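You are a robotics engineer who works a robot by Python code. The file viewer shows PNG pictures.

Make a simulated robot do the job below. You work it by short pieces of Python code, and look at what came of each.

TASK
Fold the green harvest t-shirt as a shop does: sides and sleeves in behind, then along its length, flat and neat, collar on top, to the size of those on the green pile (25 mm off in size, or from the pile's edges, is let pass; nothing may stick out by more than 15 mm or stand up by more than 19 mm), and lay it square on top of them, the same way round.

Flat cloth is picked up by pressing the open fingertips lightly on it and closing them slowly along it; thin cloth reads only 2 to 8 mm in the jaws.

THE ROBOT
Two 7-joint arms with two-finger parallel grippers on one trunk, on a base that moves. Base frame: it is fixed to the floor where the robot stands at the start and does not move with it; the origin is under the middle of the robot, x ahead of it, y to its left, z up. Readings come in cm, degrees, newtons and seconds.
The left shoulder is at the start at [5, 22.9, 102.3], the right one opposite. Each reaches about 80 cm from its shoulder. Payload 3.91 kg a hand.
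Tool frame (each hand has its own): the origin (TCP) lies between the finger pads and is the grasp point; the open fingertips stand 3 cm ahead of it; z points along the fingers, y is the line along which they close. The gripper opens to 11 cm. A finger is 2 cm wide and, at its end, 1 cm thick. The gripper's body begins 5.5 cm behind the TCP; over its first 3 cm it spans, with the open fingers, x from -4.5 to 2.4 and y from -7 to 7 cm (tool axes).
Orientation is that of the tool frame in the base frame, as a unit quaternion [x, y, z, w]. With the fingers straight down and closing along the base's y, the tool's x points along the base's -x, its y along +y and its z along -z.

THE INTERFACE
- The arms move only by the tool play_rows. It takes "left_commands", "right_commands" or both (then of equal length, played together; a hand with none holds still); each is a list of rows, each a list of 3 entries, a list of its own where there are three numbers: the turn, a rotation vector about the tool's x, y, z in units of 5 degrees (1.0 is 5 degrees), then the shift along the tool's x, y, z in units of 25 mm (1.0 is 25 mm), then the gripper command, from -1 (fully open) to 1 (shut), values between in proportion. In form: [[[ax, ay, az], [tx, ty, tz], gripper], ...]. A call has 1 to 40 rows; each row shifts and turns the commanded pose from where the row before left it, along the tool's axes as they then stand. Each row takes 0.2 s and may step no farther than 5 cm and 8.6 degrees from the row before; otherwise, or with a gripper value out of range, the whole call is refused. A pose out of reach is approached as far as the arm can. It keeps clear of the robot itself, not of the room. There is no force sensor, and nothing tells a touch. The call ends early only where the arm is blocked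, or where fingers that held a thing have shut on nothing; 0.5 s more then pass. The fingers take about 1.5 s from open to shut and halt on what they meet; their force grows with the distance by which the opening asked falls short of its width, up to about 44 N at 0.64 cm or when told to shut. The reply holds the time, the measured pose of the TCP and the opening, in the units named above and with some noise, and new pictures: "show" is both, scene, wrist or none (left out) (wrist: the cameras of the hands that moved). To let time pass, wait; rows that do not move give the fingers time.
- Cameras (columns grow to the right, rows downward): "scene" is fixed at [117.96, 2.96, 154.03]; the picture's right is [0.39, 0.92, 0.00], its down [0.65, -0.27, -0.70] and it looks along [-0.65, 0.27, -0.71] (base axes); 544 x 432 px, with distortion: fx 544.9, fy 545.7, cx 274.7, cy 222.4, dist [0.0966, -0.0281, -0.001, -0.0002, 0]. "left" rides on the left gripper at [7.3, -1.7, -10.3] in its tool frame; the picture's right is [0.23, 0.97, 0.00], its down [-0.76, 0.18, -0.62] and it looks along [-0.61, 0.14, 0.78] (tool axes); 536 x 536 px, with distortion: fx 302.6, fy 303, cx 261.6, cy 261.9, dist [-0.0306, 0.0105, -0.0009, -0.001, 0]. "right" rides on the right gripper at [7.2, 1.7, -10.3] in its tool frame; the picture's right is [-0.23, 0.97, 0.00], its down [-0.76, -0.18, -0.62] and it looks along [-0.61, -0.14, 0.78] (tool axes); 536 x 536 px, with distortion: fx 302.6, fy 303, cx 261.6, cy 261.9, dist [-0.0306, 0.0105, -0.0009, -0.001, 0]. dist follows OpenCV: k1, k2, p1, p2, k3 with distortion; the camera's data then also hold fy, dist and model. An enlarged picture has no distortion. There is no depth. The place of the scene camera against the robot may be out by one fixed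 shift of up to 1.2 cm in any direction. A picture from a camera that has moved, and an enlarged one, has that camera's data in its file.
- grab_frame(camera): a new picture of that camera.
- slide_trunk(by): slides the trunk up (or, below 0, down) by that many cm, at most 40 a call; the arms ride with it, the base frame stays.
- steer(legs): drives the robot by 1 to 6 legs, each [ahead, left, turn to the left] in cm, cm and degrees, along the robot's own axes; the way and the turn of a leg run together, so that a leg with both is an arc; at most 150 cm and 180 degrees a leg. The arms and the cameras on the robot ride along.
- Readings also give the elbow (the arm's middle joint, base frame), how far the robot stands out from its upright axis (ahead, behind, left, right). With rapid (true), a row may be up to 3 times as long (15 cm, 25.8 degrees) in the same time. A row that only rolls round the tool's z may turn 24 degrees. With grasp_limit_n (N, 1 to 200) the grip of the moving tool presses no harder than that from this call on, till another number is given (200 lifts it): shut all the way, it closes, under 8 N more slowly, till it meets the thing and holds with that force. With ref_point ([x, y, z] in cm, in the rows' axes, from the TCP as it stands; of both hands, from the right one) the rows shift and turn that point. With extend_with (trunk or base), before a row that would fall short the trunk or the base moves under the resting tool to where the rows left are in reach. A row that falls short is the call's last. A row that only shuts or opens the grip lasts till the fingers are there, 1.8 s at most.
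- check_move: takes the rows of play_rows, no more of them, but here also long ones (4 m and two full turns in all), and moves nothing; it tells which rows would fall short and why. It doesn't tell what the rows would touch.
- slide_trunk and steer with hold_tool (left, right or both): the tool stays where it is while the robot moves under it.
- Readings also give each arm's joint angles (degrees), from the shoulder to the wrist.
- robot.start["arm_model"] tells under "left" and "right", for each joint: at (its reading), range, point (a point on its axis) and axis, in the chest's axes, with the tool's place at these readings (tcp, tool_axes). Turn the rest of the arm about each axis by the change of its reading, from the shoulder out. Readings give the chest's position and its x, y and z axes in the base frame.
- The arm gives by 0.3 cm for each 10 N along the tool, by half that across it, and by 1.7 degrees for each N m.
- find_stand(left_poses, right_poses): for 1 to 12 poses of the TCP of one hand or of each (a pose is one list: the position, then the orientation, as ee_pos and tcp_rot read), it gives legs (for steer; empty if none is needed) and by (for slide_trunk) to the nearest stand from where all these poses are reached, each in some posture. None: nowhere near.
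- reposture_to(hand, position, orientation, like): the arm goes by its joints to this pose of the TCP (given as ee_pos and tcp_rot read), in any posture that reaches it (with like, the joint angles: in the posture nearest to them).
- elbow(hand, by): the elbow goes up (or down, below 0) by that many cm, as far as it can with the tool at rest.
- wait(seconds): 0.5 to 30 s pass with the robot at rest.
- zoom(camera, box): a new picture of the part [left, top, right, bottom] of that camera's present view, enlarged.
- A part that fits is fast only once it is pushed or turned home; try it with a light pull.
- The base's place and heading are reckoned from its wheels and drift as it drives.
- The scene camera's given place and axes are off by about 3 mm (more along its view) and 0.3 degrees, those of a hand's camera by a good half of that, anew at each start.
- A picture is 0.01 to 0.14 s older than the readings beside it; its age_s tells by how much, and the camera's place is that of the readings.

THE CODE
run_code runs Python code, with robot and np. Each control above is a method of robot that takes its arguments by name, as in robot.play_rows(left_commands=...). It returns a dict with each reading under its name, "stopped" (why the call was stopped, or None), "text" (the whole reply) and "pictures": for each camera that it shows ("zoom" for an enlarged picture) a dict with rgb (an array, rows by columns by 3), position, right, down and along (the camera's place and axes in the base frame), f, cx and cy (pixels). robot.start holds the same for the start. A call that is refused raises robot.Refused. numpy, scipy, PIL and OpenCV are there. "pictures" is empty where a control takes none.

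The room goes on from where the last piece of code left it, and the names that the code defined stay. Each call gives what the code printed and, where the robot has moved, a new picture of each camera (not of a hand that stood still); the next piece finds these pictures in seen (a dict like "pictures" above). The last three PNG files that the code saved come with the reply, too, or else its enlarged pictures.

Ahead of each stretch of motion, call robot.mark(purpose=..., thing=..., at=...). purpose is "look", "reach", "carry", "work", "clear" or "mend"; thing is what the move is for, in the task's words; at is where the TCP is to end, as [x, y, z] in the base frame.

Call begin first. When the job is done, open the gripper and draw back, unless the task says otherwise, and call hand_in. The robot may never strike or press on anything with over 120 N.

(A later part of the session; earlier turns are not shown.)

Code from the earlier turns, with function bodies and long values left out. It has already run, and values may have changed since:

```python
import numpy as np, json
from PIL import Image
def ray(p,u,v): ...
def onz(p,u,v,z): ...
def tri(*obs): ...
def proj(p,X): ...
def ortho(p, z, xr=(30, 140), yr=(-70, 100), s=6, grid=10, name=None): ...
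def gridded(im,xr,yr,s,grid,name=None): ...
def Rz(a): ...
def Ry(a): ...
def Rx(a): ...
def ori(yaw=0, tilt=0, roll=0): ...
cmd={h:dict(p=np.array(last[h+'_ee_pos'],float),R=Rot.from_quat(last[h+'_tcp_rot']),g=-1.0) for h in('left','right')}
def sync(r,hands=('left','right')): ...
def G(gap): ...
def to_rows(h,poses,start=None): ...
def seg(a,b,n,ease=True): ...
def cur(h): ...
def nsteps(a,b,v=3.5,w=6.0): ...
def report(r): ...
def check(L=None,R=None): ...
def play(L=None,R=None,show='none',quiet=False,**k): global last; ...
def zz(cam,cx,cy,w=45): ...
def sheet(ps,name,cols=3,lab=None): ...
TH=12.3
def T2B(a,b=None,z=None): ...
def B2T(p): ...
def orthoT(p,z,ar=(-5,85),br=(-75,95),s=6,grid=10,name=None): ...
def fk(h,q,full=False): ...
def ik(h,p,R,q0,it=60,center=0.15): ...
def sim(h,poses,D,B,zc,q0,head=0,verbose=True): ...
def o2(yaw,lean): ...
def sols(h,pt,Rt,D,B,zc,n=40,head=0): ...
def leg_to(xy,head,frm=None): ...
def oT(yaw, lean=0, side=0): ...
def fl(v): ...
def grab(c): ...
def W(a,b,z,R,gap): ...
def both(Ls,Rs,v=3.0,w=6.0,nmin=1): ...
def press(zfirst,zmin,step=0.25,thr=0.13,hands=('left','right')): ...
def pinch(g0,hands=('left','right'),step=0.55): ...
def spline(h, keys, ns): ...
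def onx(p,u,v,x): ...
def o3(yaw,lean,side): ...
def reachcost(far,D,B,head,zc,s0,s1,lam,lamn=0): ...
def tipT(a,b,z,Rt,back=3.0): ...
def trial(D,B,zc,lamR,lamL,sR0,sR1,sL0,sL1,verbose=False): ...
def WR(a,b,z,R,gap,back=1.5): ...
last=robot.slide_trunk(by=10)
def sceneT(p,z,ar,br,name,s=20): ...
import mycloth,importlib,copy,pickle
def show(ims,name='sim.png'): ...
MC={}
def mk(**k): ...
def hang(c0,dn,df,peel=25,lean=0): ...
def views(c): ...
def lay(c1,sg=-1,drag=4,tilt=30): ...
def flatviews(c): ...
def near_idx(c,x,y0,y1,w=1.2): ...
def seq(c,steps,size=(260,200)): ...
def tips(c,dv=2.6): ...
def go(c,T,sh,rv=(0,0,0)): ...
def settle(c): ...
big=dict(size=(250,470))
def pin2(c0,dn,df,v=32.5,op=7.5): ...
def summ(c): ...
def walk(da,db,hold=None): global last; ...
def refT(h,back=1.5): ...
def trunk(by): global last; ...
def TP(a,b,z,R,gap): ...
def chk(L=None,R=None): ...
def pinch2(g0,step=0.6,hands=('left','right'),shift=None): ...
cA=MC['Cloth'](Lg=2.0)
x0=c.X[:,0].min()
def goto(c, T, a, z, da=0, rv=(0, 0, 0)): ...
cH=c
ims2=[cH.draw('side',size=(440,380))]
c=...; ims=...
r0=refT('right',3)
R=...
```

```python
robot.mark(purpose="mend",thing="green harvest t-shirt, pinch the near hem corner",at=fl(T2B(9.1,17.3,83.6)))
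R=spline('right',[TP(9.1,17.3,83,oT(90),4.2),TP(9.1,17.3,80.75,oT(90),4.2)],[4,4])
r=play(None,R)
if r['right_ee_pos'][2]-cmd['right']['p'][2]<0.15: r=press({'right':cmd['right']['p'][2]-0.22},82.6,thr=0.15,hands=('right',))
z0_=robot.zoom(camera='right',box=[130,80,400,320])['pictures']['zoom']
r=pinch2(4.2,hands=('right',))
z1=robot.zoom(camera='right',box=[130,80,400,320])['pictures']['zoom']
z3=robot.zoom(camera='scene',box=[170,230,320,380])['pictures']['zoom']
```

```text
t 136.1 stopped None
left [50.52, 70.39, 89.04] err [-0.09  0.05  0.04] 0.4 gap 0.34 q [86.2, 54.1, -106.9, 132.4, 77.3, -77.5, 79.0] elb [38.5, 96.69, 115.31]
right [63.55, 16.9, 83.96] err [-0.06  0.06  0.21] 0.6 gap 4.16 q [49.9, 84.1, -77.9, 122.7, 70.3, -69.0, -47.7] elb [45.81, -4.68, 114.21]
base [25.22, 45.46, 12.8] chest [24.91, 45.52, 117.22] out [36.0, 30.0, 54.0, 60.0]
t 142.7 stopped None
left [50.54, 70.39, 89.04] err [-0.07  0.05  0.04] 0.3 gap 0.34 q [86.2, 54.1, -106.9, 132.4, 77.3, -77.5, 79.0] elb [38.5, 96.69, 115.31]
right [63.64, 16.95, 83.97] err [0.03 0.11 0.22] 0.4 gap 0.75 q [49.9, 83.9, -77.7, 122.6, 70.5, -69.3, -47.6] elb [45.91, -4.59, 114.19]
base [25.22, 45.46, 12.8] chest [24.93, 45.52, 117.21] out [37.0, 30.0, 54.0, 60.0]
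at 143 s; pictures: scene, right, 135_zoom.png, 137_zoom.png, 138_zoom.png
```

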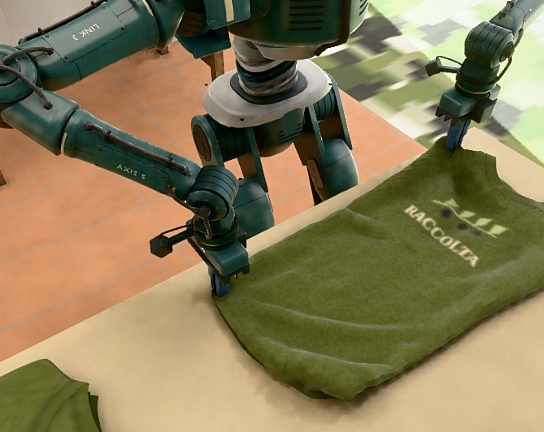

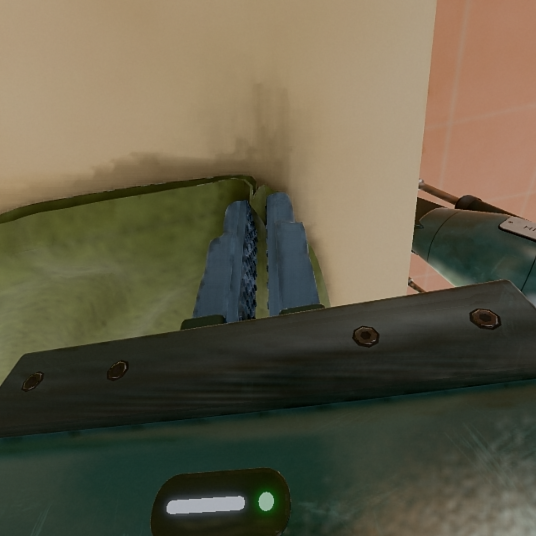

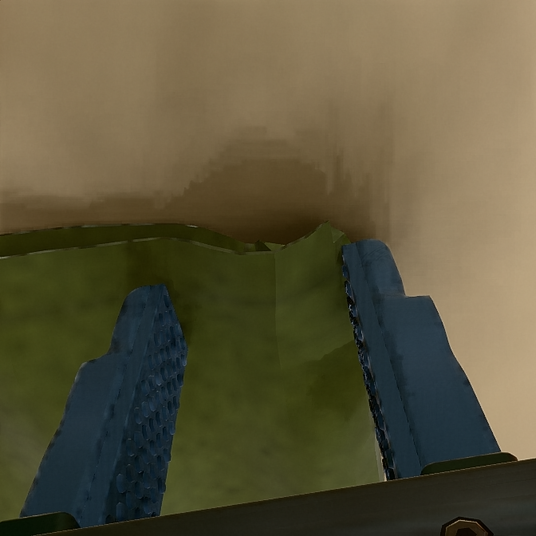

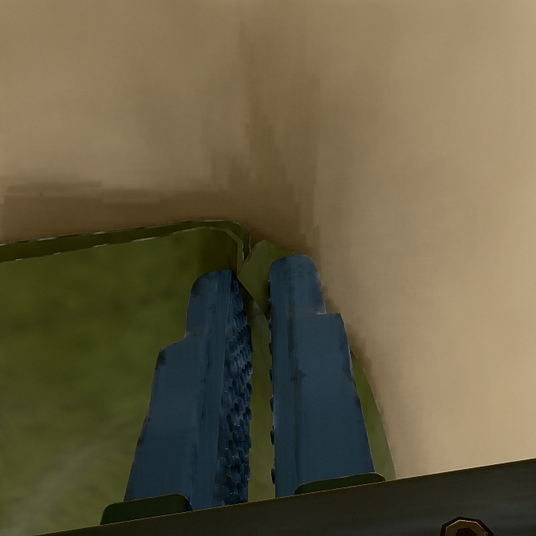

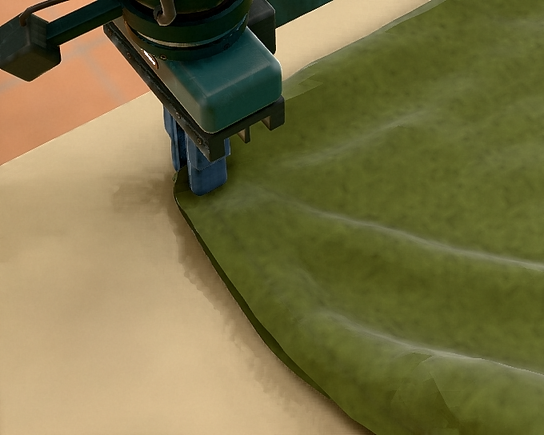

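```python
robot.mark(purpose="mend",thing="green harvest t-shirt, hang it out by the near edge",at=fl(T2B(11,72,136)))
trunk(10.8)
l0,r0=refT('left',3),refT('right',3);print(l0,r0)
L=spline('left',[TP(10.5,72.3,105,oT(0,-2,-3),0),TP(13,72.3,118,oT(0,4,-12),0),TP(12.5,72.3,128,oT(0,16,-20),0),TP(11,72.3,133.5,oT(0,24,-24),0)],[5,6,5,5])
R=spline('right',[TP(11.5,16,102.5,oT(90,2,2),0),TP(13.5,15.2,116.7,oT(90,10,8),0),TP(12.5,15.0,126.7,oT(90,24,14),0),TP(10.5,15.0,132.2,oT(90,33,16),0)],[5,6,5,5])
if chk(L,R):
    r=play(L,R,show='both');P17=r['pictures']
```

```text
[ 7.64 72.34 96.8 ] [ 9.1  17.3  91.55]
every row is in reach
t 150.0 stopped None
left [52.27, 71.81, 136.01] err [-0.05 -0.    0.01] 0.3 gap 0.34 q [122.7, 67.2, -70.0, 126.0, 118.4, -89.6, 73.6] elb [29.49, 98.6, 136.01]
right [63.94, 13.82, 134.65] err [-0.07 -0.05  0.03] 0.2 gap 0.39 q [89.0, 100.2, -40.0, 119.7, 114.7, -95.0, -55.9] elb [37.69, -6.6, 129.6]
base [25.22, 45.46, 12.8] chest [24.96, 45.51, 128.01] out [35.0, 30.0, 57.0, 60.0]
at 150 s; pictures: scene, right, left
```

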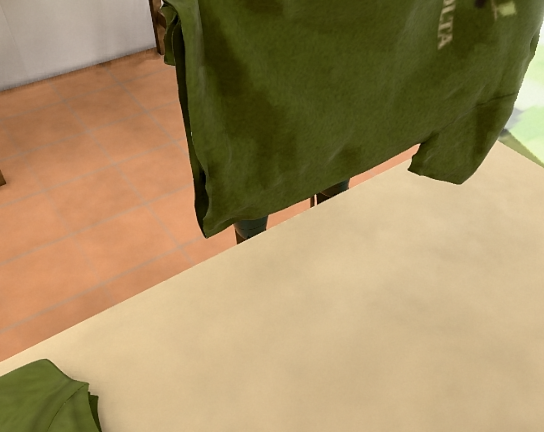

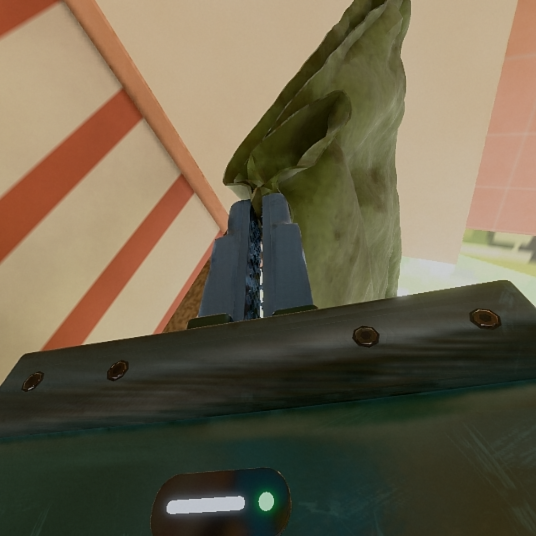

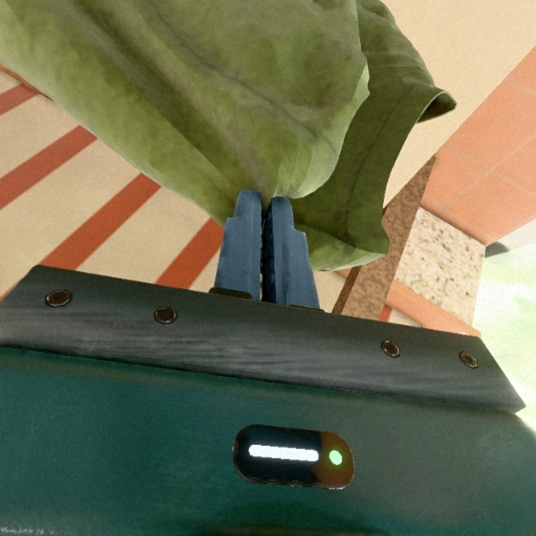

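```python
def ona(p,u,v,a):
    o,r=ray(p,u,v);o=B2T(o);r=Rz(-TH).apply(r);return o+r*(a-o[0])/r[0]
z3=robot.zoom(camera='scene',box=[140,0,544,270])['pictures']['zoom']
z1=robot.zoom(camera='right',box=[190,0,450,320])['pictures']['zoom']
for nm,u,v in[('hem corner',206,237),('mid',310,196),('armpit',420,145),('sleeve low',409,170),('tip',461,183),('flap corner',165,38)]:
    print(nm,[ona(P17['scene'],u,v,a) for a in(8,10,12)])
for q in[(10,13,95),(12,13,95),(14,13,95),(10,40,95)]: print(q,proj(P17['right'],T2B(*q)))
```

```text
hem corner [array([ 8.  , 15.66, 95.09]), array([10.  , 14.74, 97.39]), array([12.  , 13.83, 99.69])]
mid [array([ 8.  , 35.23, 93.03]), array([10.  , 33.55, 95.41]), array([12.  , 31.87, 97.79])]
armpit [array([ 8.  , 60.76, 92.26]), array([10.  , 58.08, 94.67]), array([12.  , 55.41, 97.08])]
sleeve low [array([ 8.  , 59.27, 87.04]), array([10.  , 56.65, 89.66]), array([12.  , 54.04, 92.27])]
tip [array([ 8.  , 78.01, 74.33]), array([10.  , 74.66, 77.44]), array([12.  , 71.31, 80.55])]
flap corner [array([  8.  ,  14.05, 126.48]), array([ 10.  ,  13.2 , 127.56]), array([ 12.  ,  12.34, 128.63])]
(10, 13, 95) [[434.47 -91.32]]
(12, 13, 95) [[411.34 -81.78]]
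(14, 13, 95) [[389.96 -73.1 ]]
(10, 40, 95) [[424.42 148.96]]
at 151 s; pictures: 144_zoom.png, 145_zoom.png
```

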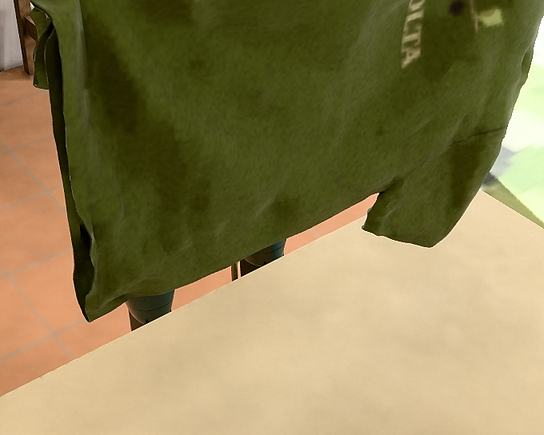

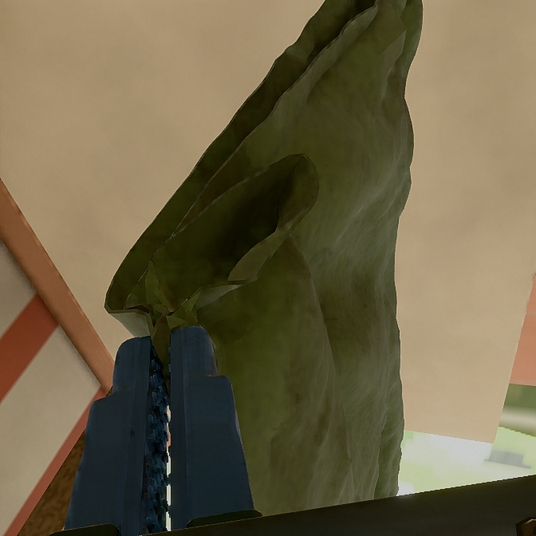

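```python
robot.mark(purpose="mend",thing="green harvest t-shirt, lay the far side and sleeve in behind",at=fl(T2B(36.5,72.3,110)))
ks=[(11.5,130.6,20,21),(18.5,125,17,15),(26.5,117,14,7),(36.5,107.3,14,0)];ns=[3,6,7,8]
L=spline('left',[TP(a,72.3,z,oT(0,l,-s),0) for a,z,l,s in ks],ns)
R=spline('right',[TP(a+0.8,15.0,z-1.3,oT(90,l+6,s*0.65),0) for a,z,l,s in ks],ns)
if chk(L,R):
    r=play(L,R,show='both');P18=r['pictures']
    z1=robot.zoom(camera='right',box=[180,0,536,320])['pictures']['zoom']
    z3=robot.zoom(camera='scene',box=[200,100,544,432])['pictures']['zoom']
    orthoT(P18['right'],80.7,ar=(0,50),br=(5,75),s=12,grid=5,name='o2.png')
```

```text
every row is in reach
t 156.0 stopped None
left [77.92, 76.27, 110.15] err [-0.03  0.01 -0.06] 0.3 gap 0.34 q [95.4, 34.0, -97.4, 80.8, 84.8, -76.5, 47.2] elb [47.3, 90.21, 130.31]
right [90.63, 20.33, 108.79] err [-0.02 -0.05 -0.03] 0.2 gap 0.39 q [71.5, 55.6, -64.1, 78.9, 70.6, -79.3, -68.9] elb [58.2, 4.4, 122.79]
base [25.22, 45.46, 12.8] chest [24.96, 45.51, 128.02] out [62.0, 30.0, 45.0, 54.0]
at 156 s; pictures: scene, right, left, o2.png
```

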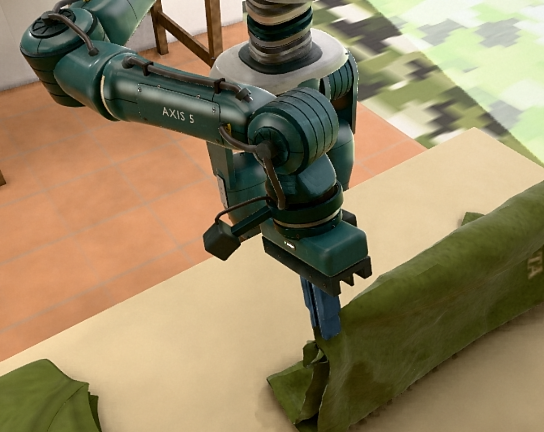

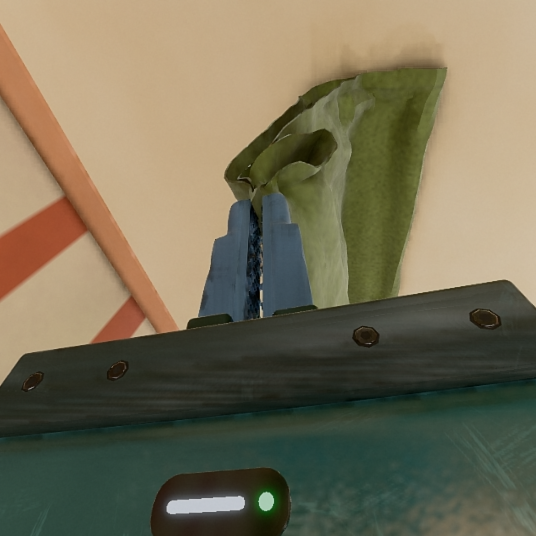

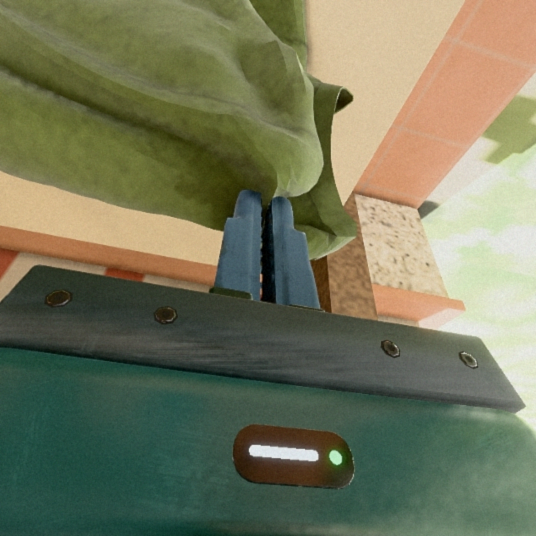

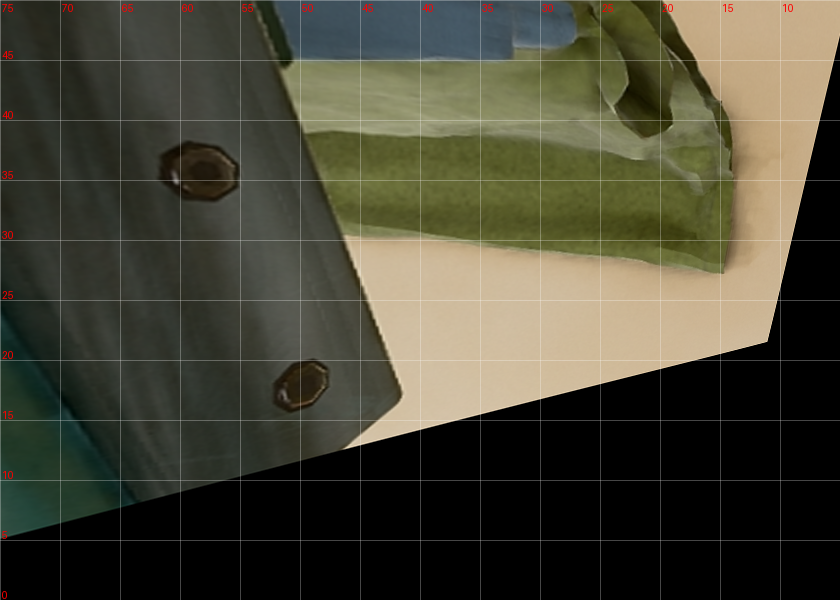

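```python
z1=robot.zoom(camera='right',box=[210,40,490,320])['pictures']['zoom']
z2=robot.zoom(camera='left',box=[100,0,400,300])['pictures']['zoom']
z3=robot.zoom(camera='scene',box=[250,170,544,432])['pictures']['zoom']
print('hem corner scene',B2T(onz(P18['scene'],267,377,80.5)),'tri',B2T(tri((P18['scene'],267,377),(P18['right'],446,68))[0]))
print('sleeve',B2T(onz(P18['scene'],466,212,80.6)))
```

```text
hem corner scene [25.13 14.7  80.5 ] tri [27.75 13.4  85.95]
sleeve [18.31 65.58 80.6 ]
at 158 s; pictures: 151_zoom.png, 152_zoom.png, 153_zoom.png
```

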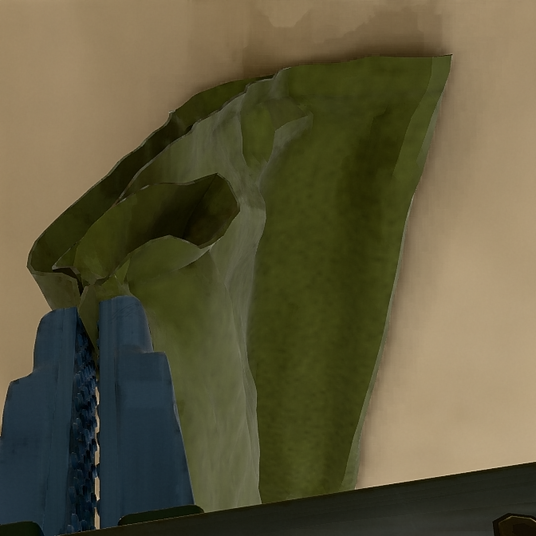

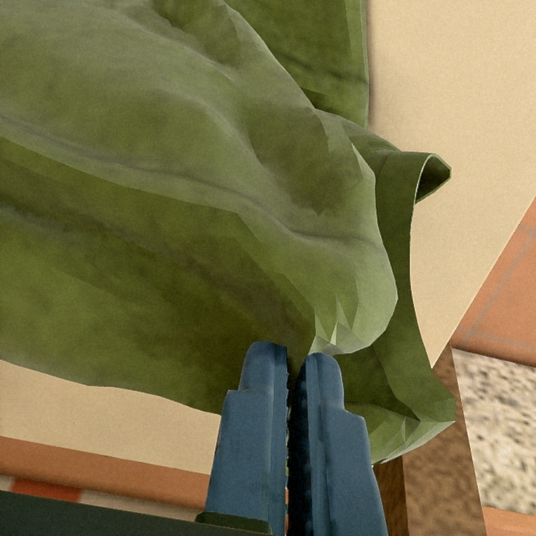

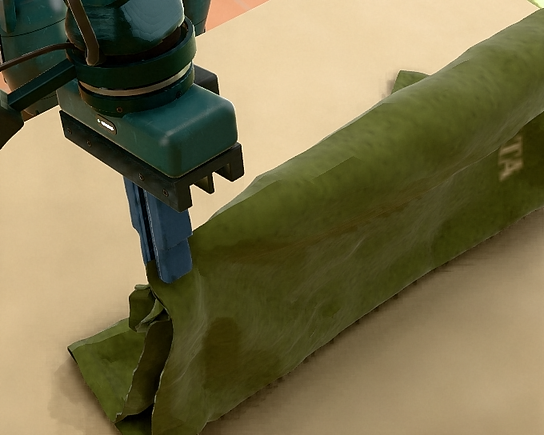

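```python
for u,v in[(195,232),(255,180),(330,134),(420,78),(540,10)]: print('top',[ona(z3,u,v,a) for a in(34,36.5)])
for u,v in[(207,428),(300,372),(400,292),(480,250),(543,220)]: print('bottom',B2T(onz(z3,u,v,82.5)))
print('L sleeve edge',[B2T(onz(z2,u,v,80.8)) for u,v in[(367,5),(368,120)]])
```

```text
top [array([ 34.  ,  19.1 , 103.97]), array([ 36.5 ,  16.43, 108.93])]
top [array([ 34.  ,  24.14, 105.88]), array([ 36.5 ,  20.97, 110.64])]
top [array([ 34.  ,  31.24, 105.97]), array([ 36.5 ,  27.37, 110.72])]
top [array([ 34.  ,  40.62, 106.19]), array([ 36.5 ,  35.82, 110.93])]
top [array([ 34.  ,  55.47, 105.56]), array([ 36.5 ,  49.2 , 110.36])]
bottom [38.48 19.05 82.5 ]
bottom [39.27 28.63 82.5 ]
bottom [38.83 41.53 82.5 ]
bottom [40.06 51.17 82.5 ]
bottom [41.31 59.   82.5 ]
L sleeve edge [array([32.92, 74.37, 80.8 ]), array([38.13, 76.27, 80.8 ])]
at 158 s; pictures: none, as the robot has not moved
```

```python
robot.mark(purpose="mend",thing="green harvest t-shirt, lay the near side and sleeve in behind",at=fl(T2B(18,72.6,84.5)))
kl=[(40.2,104.7,17),(39.5,102.8,17),(29,92.3,14),(21.5,85,14),(18.2,82.0,14)]
kr=[(38.0,103.6,21),(36.5,101.8,21),(25,91.6,24),(16.8,84.6,28),(13.2,81.9,30)];ns=[4,2,8,6,4]
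L=spline('left',[TP(a,72.6,z,oT(0,l,-3),0) for a,z,l in kl],ns)
R=spline('right',[TP(a,14.5,z,oT(90,l,0),0) for a,z,l in kr],ns)
if chk(L,R):
    r=play(L,R,show='both');P19=r['pictures']
    orthoT(P19['scene'],82,ar=(0,55),br=(0,90),s=12,grid=5,name='o3.png')
    orthoT(P19['left'],82,ar=(5,55),br=(45,90),s=12,grid=5,name='o1.png')
```

```text
every row is in reach
t 162.8 stopped None
left [59.9, 72.83, 84.93] err [-0.07  0.03  0.02] 0.4 gap 0.34 q [67.7, 46.1, -111.2, 107.3, 45.5, -54.1, 79.9] elb [40.41, 94.1, 118.71]
right [66.67, 14.63, 84.42] err [-0.07 -0.03 -0.08] 0.2 gap 0.39 q [21.2, 80.9, -74.5, 112.7, 11.7, -32.4, -11.9] elb [44.5, -4.61, 121.91]
base [25.22, 45.46, 12.8] chest [24.96, 45.51, 128.06] out [43.0, 30.0, 51.0, 59.0]
at 163 s; pictures: scene, right, left, o3.png, o1.png
```

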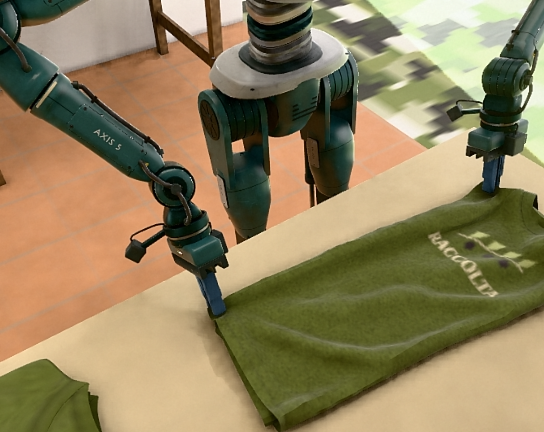

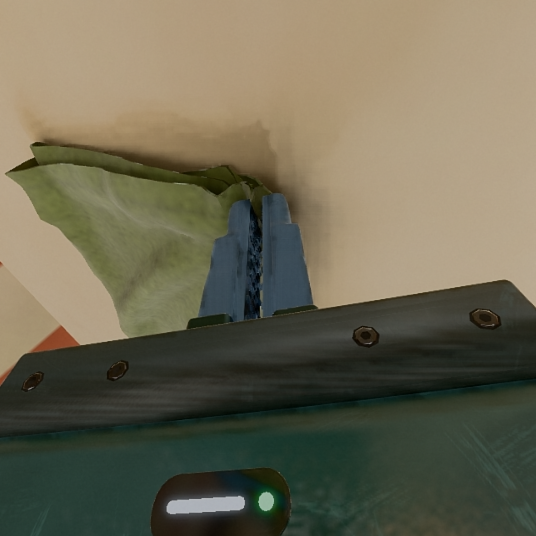

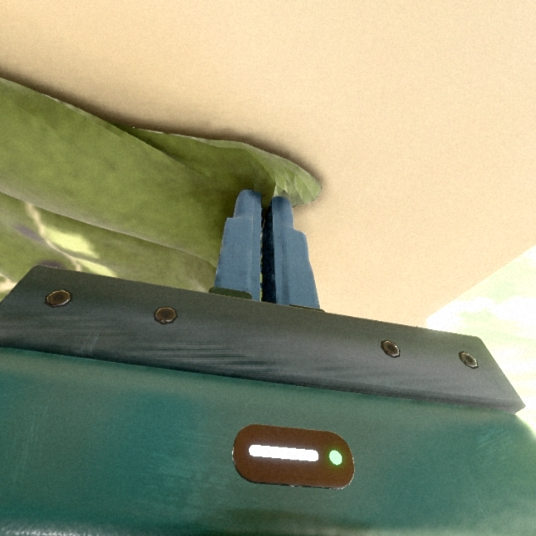

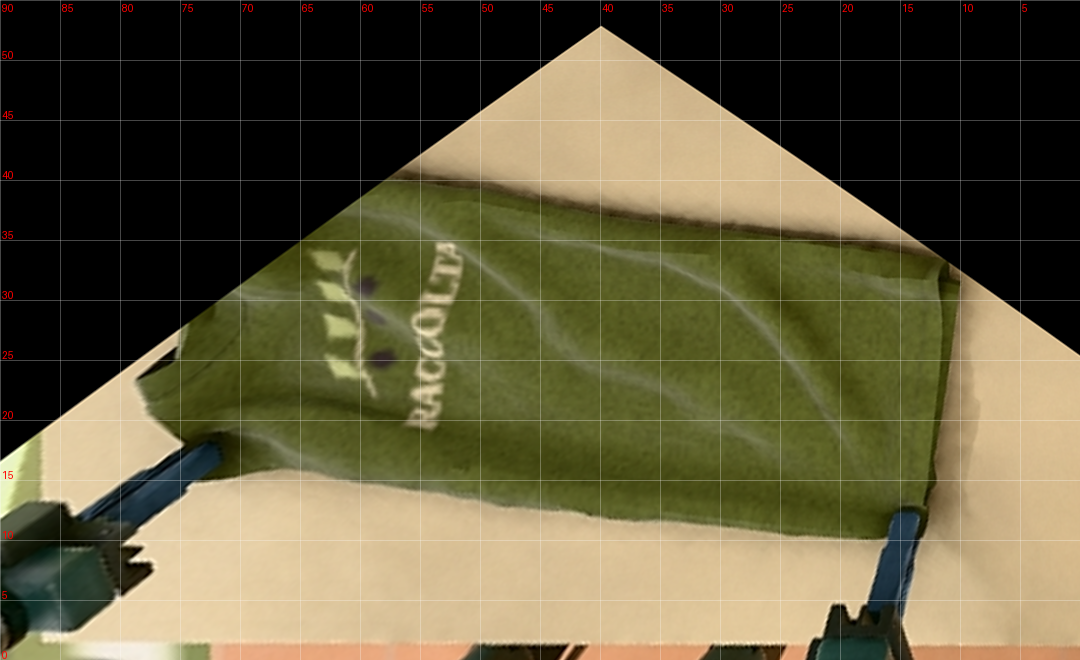

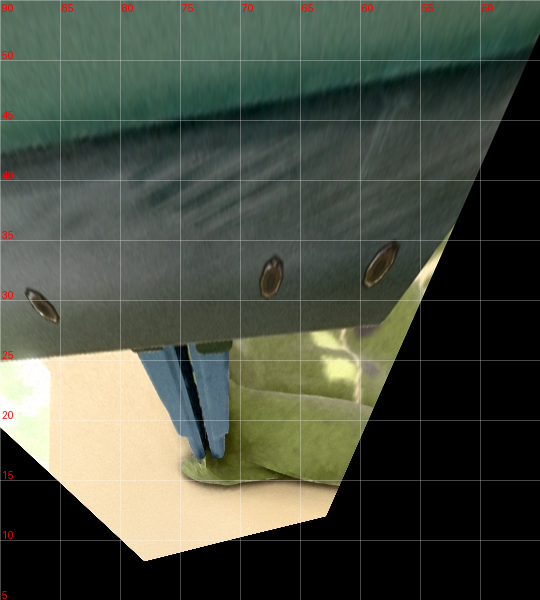

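```python
L=seg(cur('left'),TP(15.4,72.6,81.9,oT(0,12,-3),0),6)
R=seg(cur('right'),TP(10.0,14.5,81.8,oT(90,30,0),0),6)
if chk(L,R):
    r=play(L,R,show='both');P20=r['pictures']
    orthoT(P20['scene'],82,ar=(0,55),br=(0,90),s=12,grid=5,name='o3.png')
    z1=robot.zoom(camera='right',box=[0,80,320,340])['pictures']['zoom'];Image.fromarray(z1['rgb']).save('o1.png')
```

```text
every row is in reach
t 166.7 stopped None
left [57.25, 72.3, 84.8] err [-0.09  0.07 -0.03] 0.4 gap 0.34 q [66.4, 47.8, -111.5, 111.1, 44.6, -55.8, 81.3] elb [39.39, 94.61, 118.5]
right [63.56, 14.04, 84.39] err [-0.06  0.06 -0.01] 0.2 gap 0.39 q [16.6, 83.8, -75.0, 116.2, 2.4, -32.4, -3.3] elb [43.71, -5.1, 123.09]
base [25.22, 45.46, 12.8] chest [24.95, 45.51, 128.06] out [41.0, 30.0, 52.0, 60.0]
at 167 s; pictures: scene, right, left, o3.png, o1.png
```

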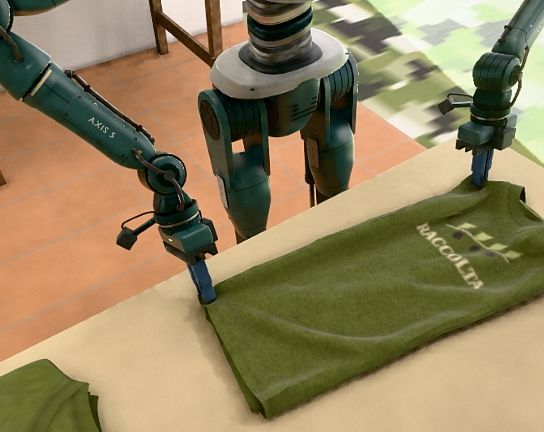

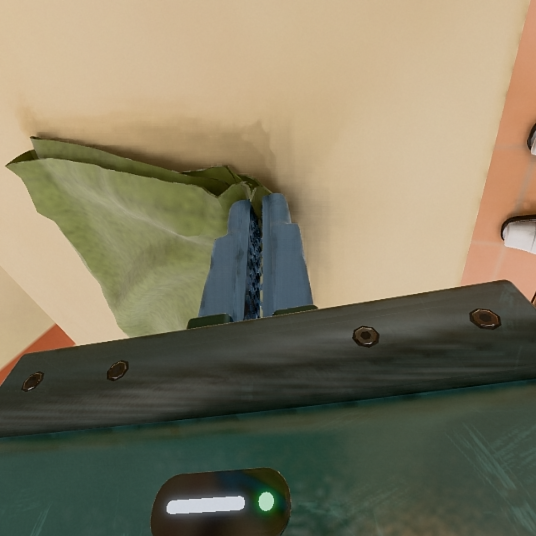

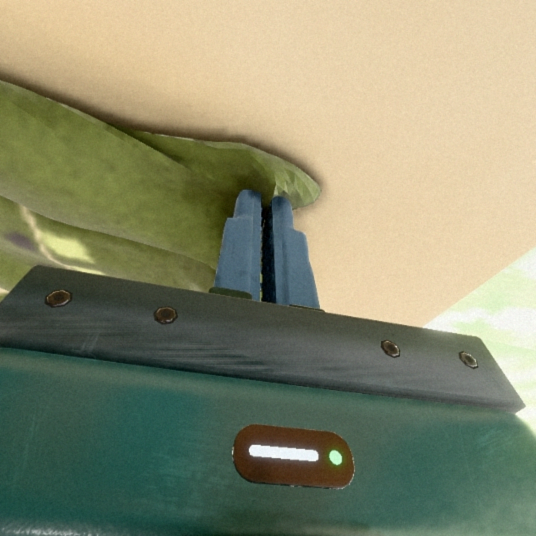

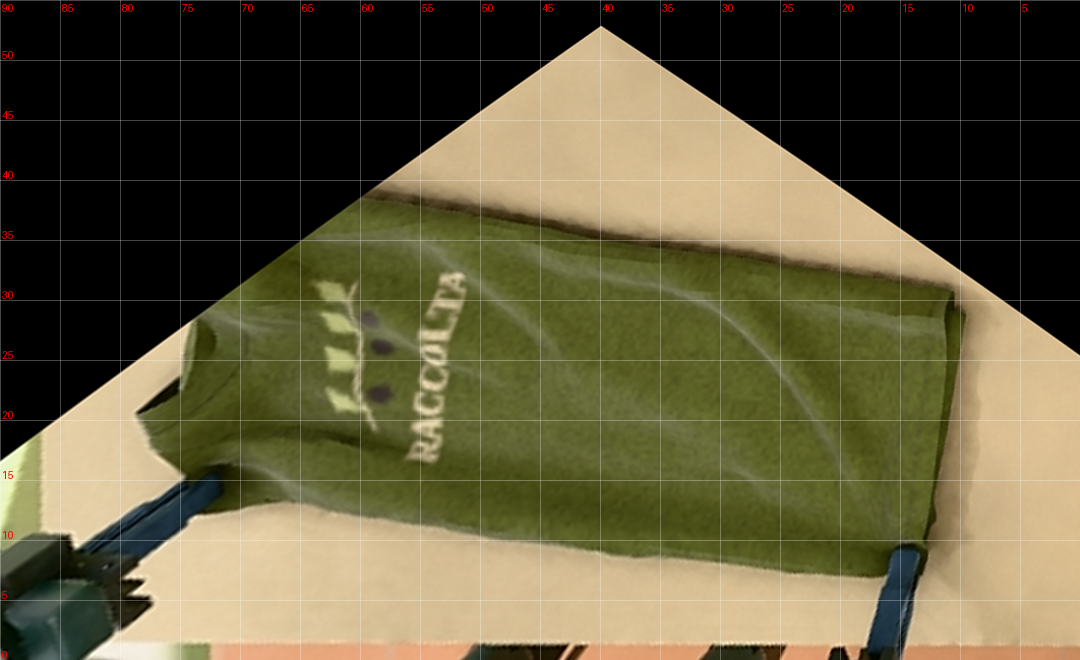

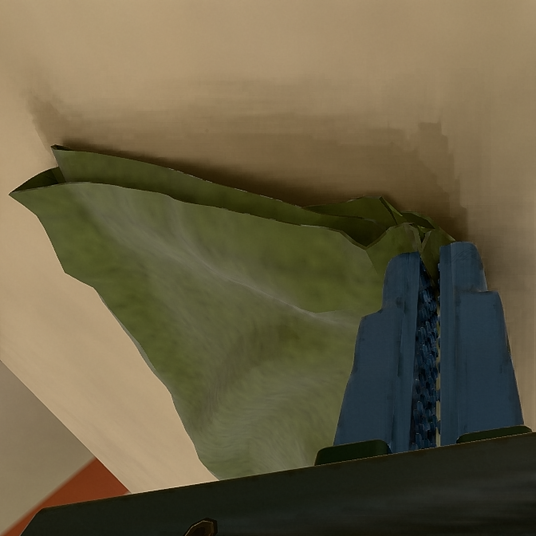

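```python
robot.mark(purpose="mend",thing="green harvest t-shirt, smooth the body by laying it again",at=fl(T2B(13.5,72.6,84.8)))
kl=[(17.5,85,12),(27,95.5,10),(37,106.3,14)];kr=[(12,84.8,28),(21,94.5,18),(30,104.8,14)];ns=[3,7,8]
L=spline('left',[TP(a,72.6,z,oT(0,l,-3),0) for a,z,l in kl],ns)
R=spline('right',[TP(a,14.5,z,oT(90,l,0),0) for a,z,l in kr],ns)
if chk(L,R):
    r=play(L,R,show='both');P21=r['pictures']
    z1=robot.zoom(camera='right',box=[180,30,480,330])['pictures']['zoom']
    z3=robot.zoom(camera='scene',box=[220,100,544,432])['pictures']['zoom']
    z2=robot.zoom(camera='left',box=[100,0,400,300])['pictures']['zoom']
```

```text
every row is in reach
t 171.0 stopped None
left [78.33, 76.79, 109.23] err [-0.01 -0.02  0.02] 0.2 gap 0.34 q [93.8, 35.0, -96.7, 79.2, 86.4, -74.0, 45.2] elb [47.0, 90.62, 129.5]
right [83.92, 18.41, 107.75] err [0.01 0.01 0.04] 0.2 gap 0.39 q [63.1, 63.9, -57.4, 92.6, 72.9, -85.8, -65.0] elb [54.59, 1.01, 122.09]
base [25.22, 45.46, 12.8] chest [24.96, 45.52, 127.99] out [62.0, 30.0, 46.0, 57.0]
at 172 s; pictures: scene, right, left, 163_zoom.png, 164_zoom.png, 165_zoom.png
```

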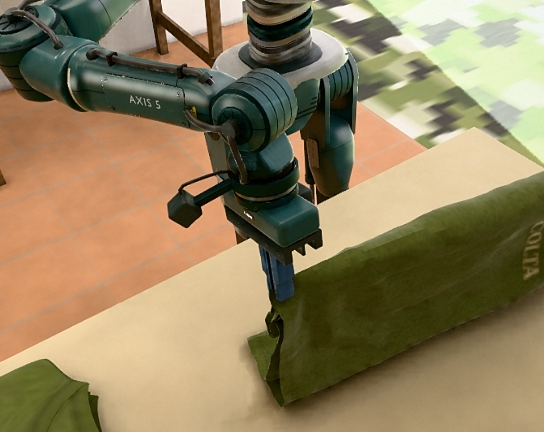

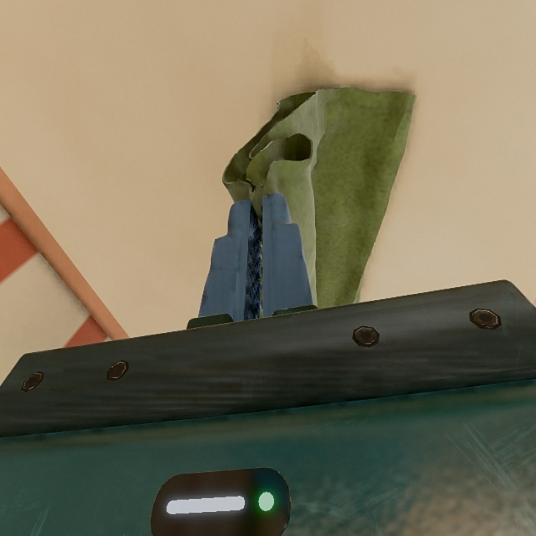

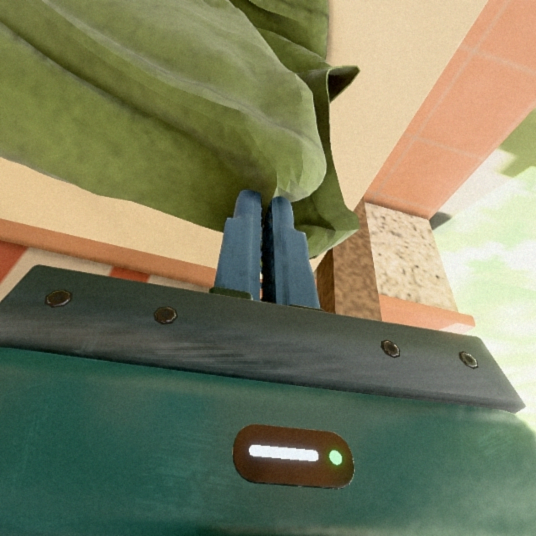

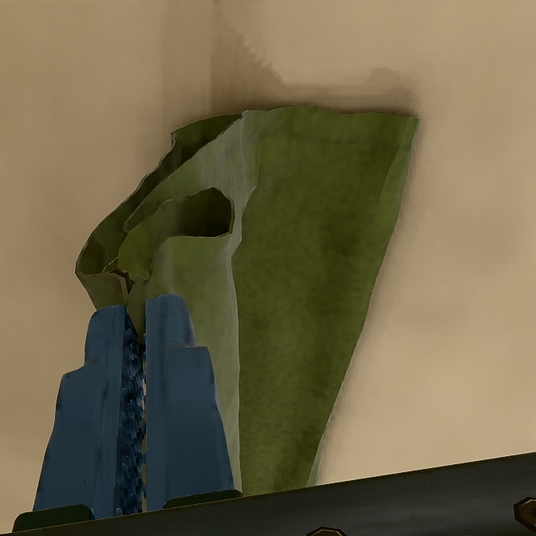

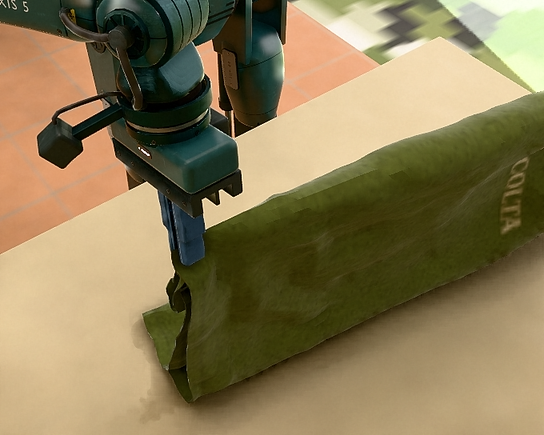

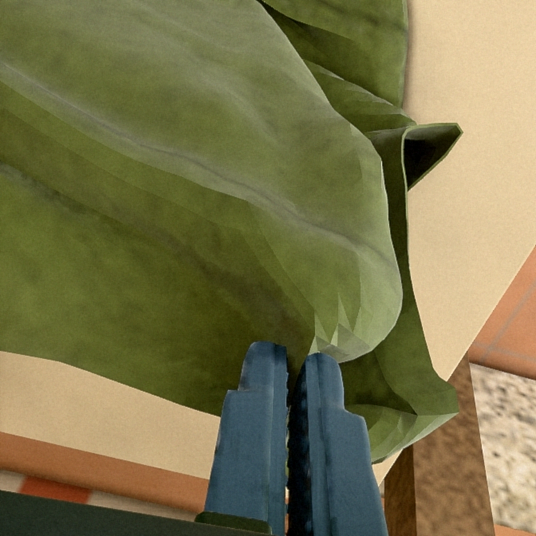

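```python
for u,v in[(193,403),(250,375),(300,352),(370,318),(440,283),(500,265),(543,252)]: print('belly',B2T(onz(z3,u,v,82.3)))
for u,v in[(418,117),(400,220),(360,340),(315,470)]: print('seam R',B2T(onz(z1,u,v,81.2)))
print('seam scene',B2T(onz(z3,143,314,81.2)))
print('L',[B2T(onz(z2,u,v,80.9)) for u,v in[(408,5),(405,95)]],'seam meets edge',B2T(onz(z2,402,38,81)))
print('table edge R',B2T(onz(P20['right'],497,130,80.3)))
```

```text
belly [31.11 13.7  82.3 ]
belly [32.05 20.62 82.3 ]
belly [33.07 26.91 82.3 ]
belly [34.41 36.43 82.3 ]
belly [35.76 46.82 82.3 ]
belly [38.19 54.91 82.3 ]
belly [39.99 60.94 82.3 ]
seam R [19.99 15.98 81.2 ]
seam R [20.58 21.79 81.2 ]
seam R [22.81 30.59 81.2 ]
seam R [26.49 44.6  81.2 ]
seam scene [18.35 15.69 81.2 ]
L [array([32.62, 75.26, 80.9 ]), array([36.39, 76.66, 80.9 ])] seam meets edge [33.96 75.48 81.  ]
table edge R [ 1.04 11.46 80.3 ]
at 172 s; pictures: none, as the robot has not moved
```

```python
L=seg(cur('left'),TP(38.5,72.6,106.5,oT(0,15,-3),0),8)
R=seg(cur('right'),TP(40,14.8,105.6,oT(90,20,0),0),8)
if chk(L,R):
    r=play(L,R,show='both');P22=r['pictures']
    z1=robot.zoom(camera='right',box=[200,30,500,330])['pictures']['zoom']
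    z3=robot.zoom(camera='scene',box=[220,100,544,432])['pictures']['zoom']
    z2=robot.zoom(camera='left',box=[100,0,400,300])['pictures']['zoom']
    orthoT(P22['right'],81.2,ar=(10,50),br=(5,65),s=14,grid=5,name='o2.png')
    Image.fromarray(z2['rgb']).save('o1.png')
```

```text
every row is in reach
t 174.7 stopped None
left [79.77, 77.07, 109.35] err [ 0.01 -0.05 -0.04] 0.2 gap 0.34 q [93.5, 33.0, -96.3, 75.3, 86.0, -73.6, 43.3] elb [47.7, 89.79, 129.4]
right [93.28, 20.71, 108.42] err [-0.05 -0.05  0.  ] 0.2 gap 0.39 q [69.5, 49.0, -57.5, 69.8, 66.1, -81.5, -74.2] elb [60.02, 7.1, 121.39]
base [25.22, 45.46, 12.8] chest [24.95, 45.51, 127.99] out [64.0, 30.0, 45.0, 52.0]
at 175 s; pictures: scene, right, left, o2.png, o1.png
```

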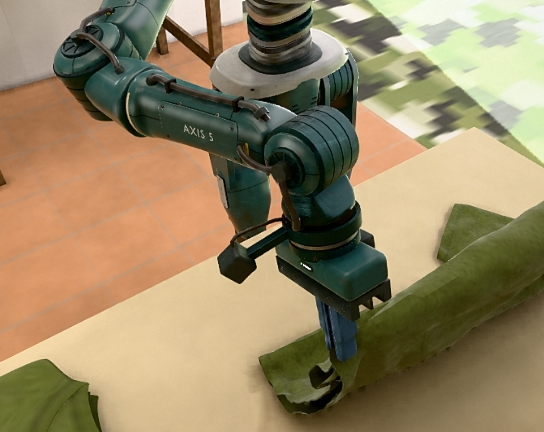

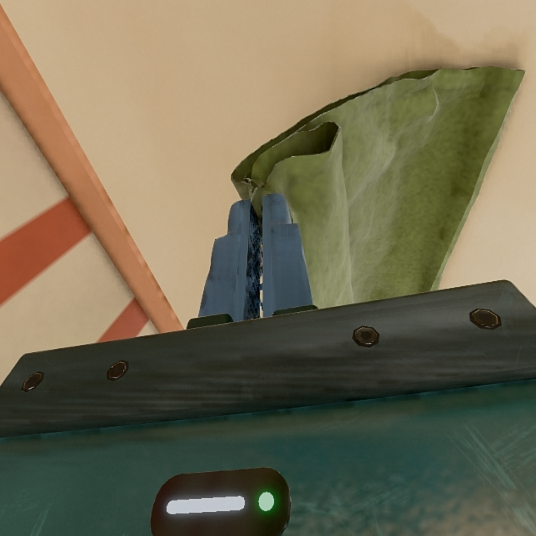

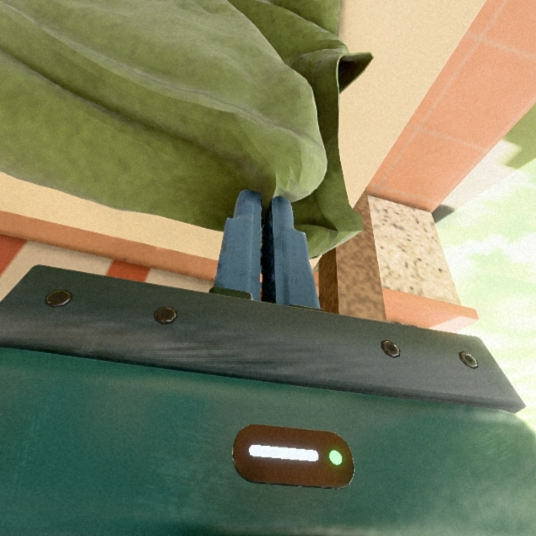

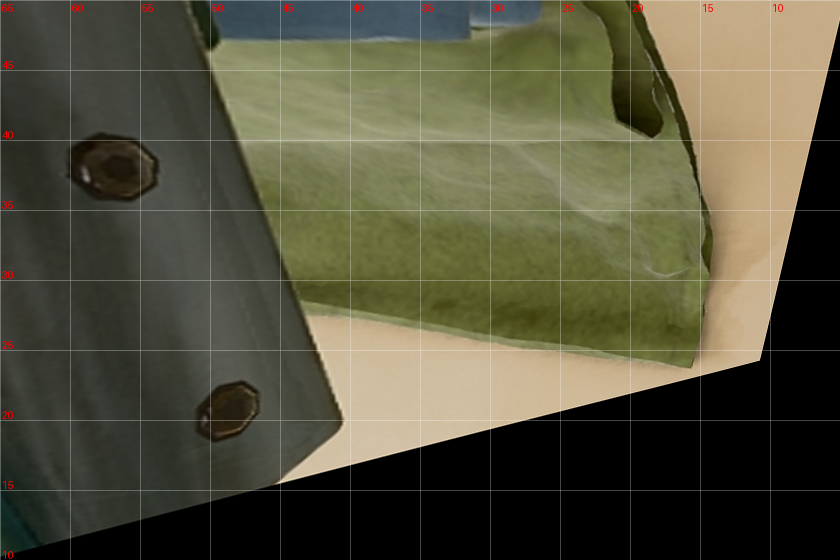

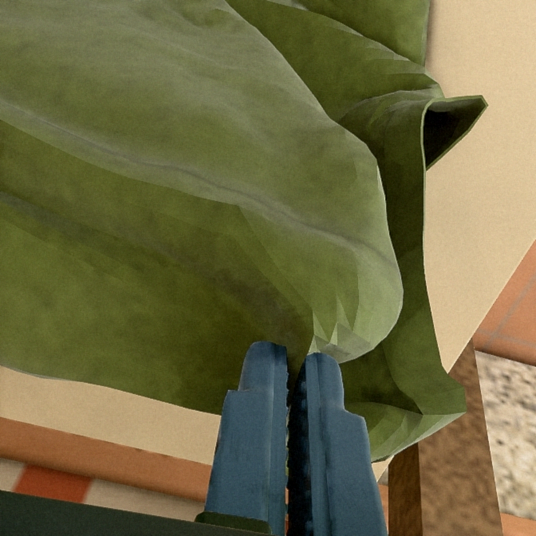

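```python
L=seg(cur('left'),TP(39,72.6,106.3,oT(0,15,-3),0),5)
R=seg(cur('right'),TP(44.5,15.0,105.4,oT(90,24,0),0),5)
if chk(L,R):
    r=play(L,R,show='both');P23=r['pictures']
    orthoT(P23['scene'],80.9,ar=(5,50),br=(5,85),s=13,grid=5,name='o3.png')
```

```text
every row is in reach
t 176.5 stopped None
left [80.24, 77.2, 109.17] err [-0.01 -0.02 -0.02] 0.2 gap 0.34 q [93.1, 32.3, -96.1, 73.7, 86.0, -73.4, 42.4] elb [48.0, 89.51, 129.18]
right [97.51, 21.86, 108.09] err [ 0.02 -0.02 -0.05] 0.1 gap 0.39 q [71.7, 42.3, -57.4, 58.1, 63.3, -75.7, -79.1] elb [61.9, 10.3, 121.39]
base [25.22, 45.46, 12.8] chest [24.97, 45.51, 127.99] out [68.0, 30.0, 44.0, 49.0]
at 177 s; pictures: scene, right, left, o3.png
```

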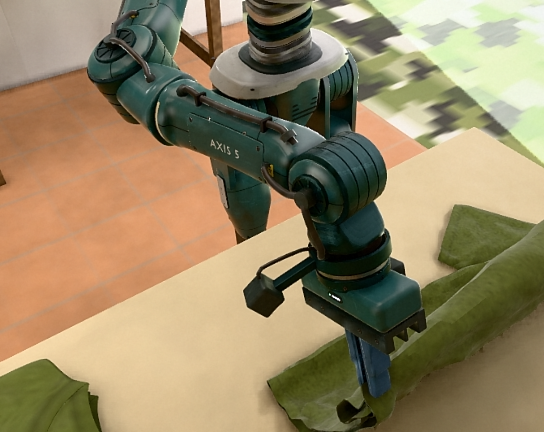

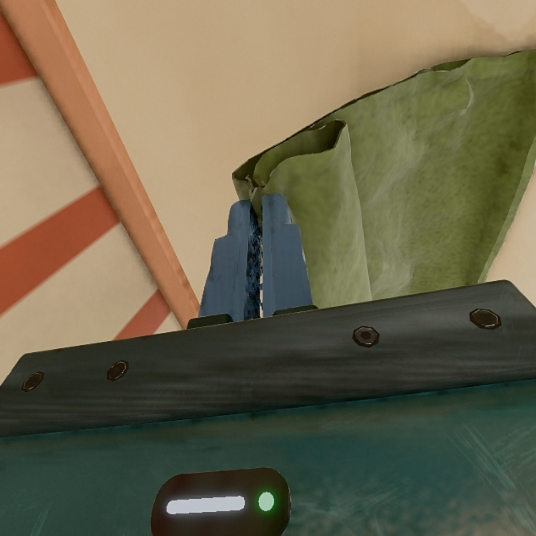

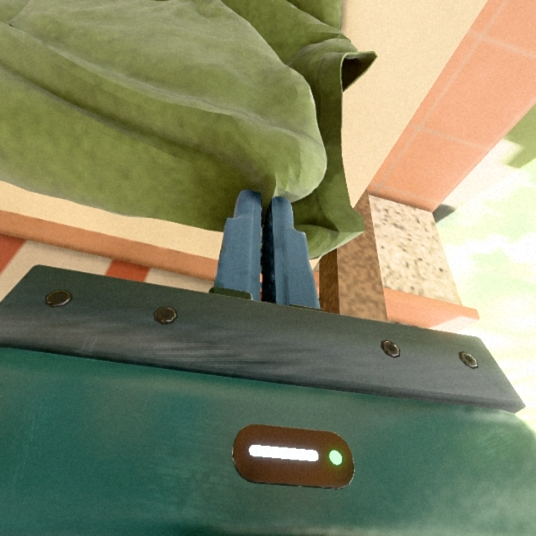

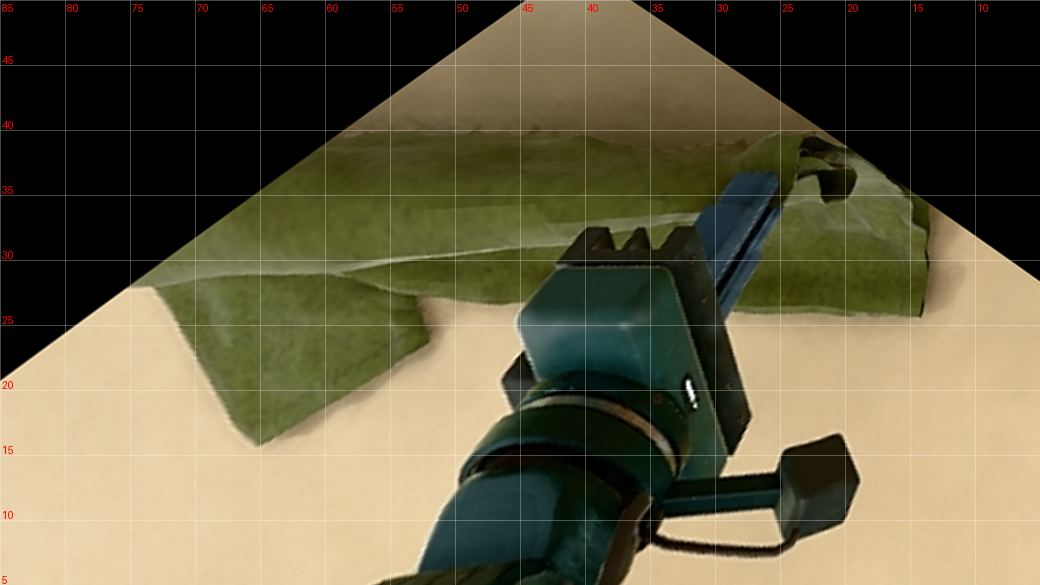

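```python
robot.mark(purpose="mend",thing="green harvest t-shirt, lay the body over the far flap",at=fl(T2B(8.9,72.6,84.8)))
kl=[(38.3,105.7,15),(30.5,98.7,13),(22.5,92,12),(14.3,85.7,12),(8.9,81.9,12)]
kr=[(35.8,105,20),(28,98.6,20),(21,92,24),(14,85.8,28),(9.2,81.8,30)];ns=[6,6,6,6,5]
L=spline('left',[TP(a,72.6,z,oT(0,l,-3),0) for a,z,l in kl],ns)
R=spline('right',[TP(a,14.4,z,oT(90,l,0),0) for a,z,l in kr],ns)
if chk(L,R):
    r=play(L,R,show='both');P24=r['pictures']
    orthoT(P24['scene'],82,ar=(0,55),br=(0,90),s=12,grid=5,name='o3.png')
    z1=robot.zoom(camera='right',box=[0,80,320,340])['pictures']['zoom'];Image.fromarray(z1['rgb']).save('o1.png')
```

```text
every row is in reach
t 183.0 stopped None
left [50.91, 70.96, 84.88] err [-0.08  0.11  0.05] 0.4 gap 0.34 q [63.2, 51.9, -114.9, 121.9, 34.1, -59.5, 90.6] elb [37.1, 95.6, 118.0]
right [62.81, 13.72, 84.34] err [-0.05  0.01 -0.06] 0.2 gap 0.39 q [14.0, 84.7, -73.6, 117.0, 0.8, -32.3, -1.9] elb [43.41, -5.31, 123.5]
base [25.22, 45.46, 12.8] chest [24.95, 45.51, 127.99] out [34.0, 30.0, 53.0, 60.0]
at 183 s; pictures: scene, right, left, o3.png, o1.png
```

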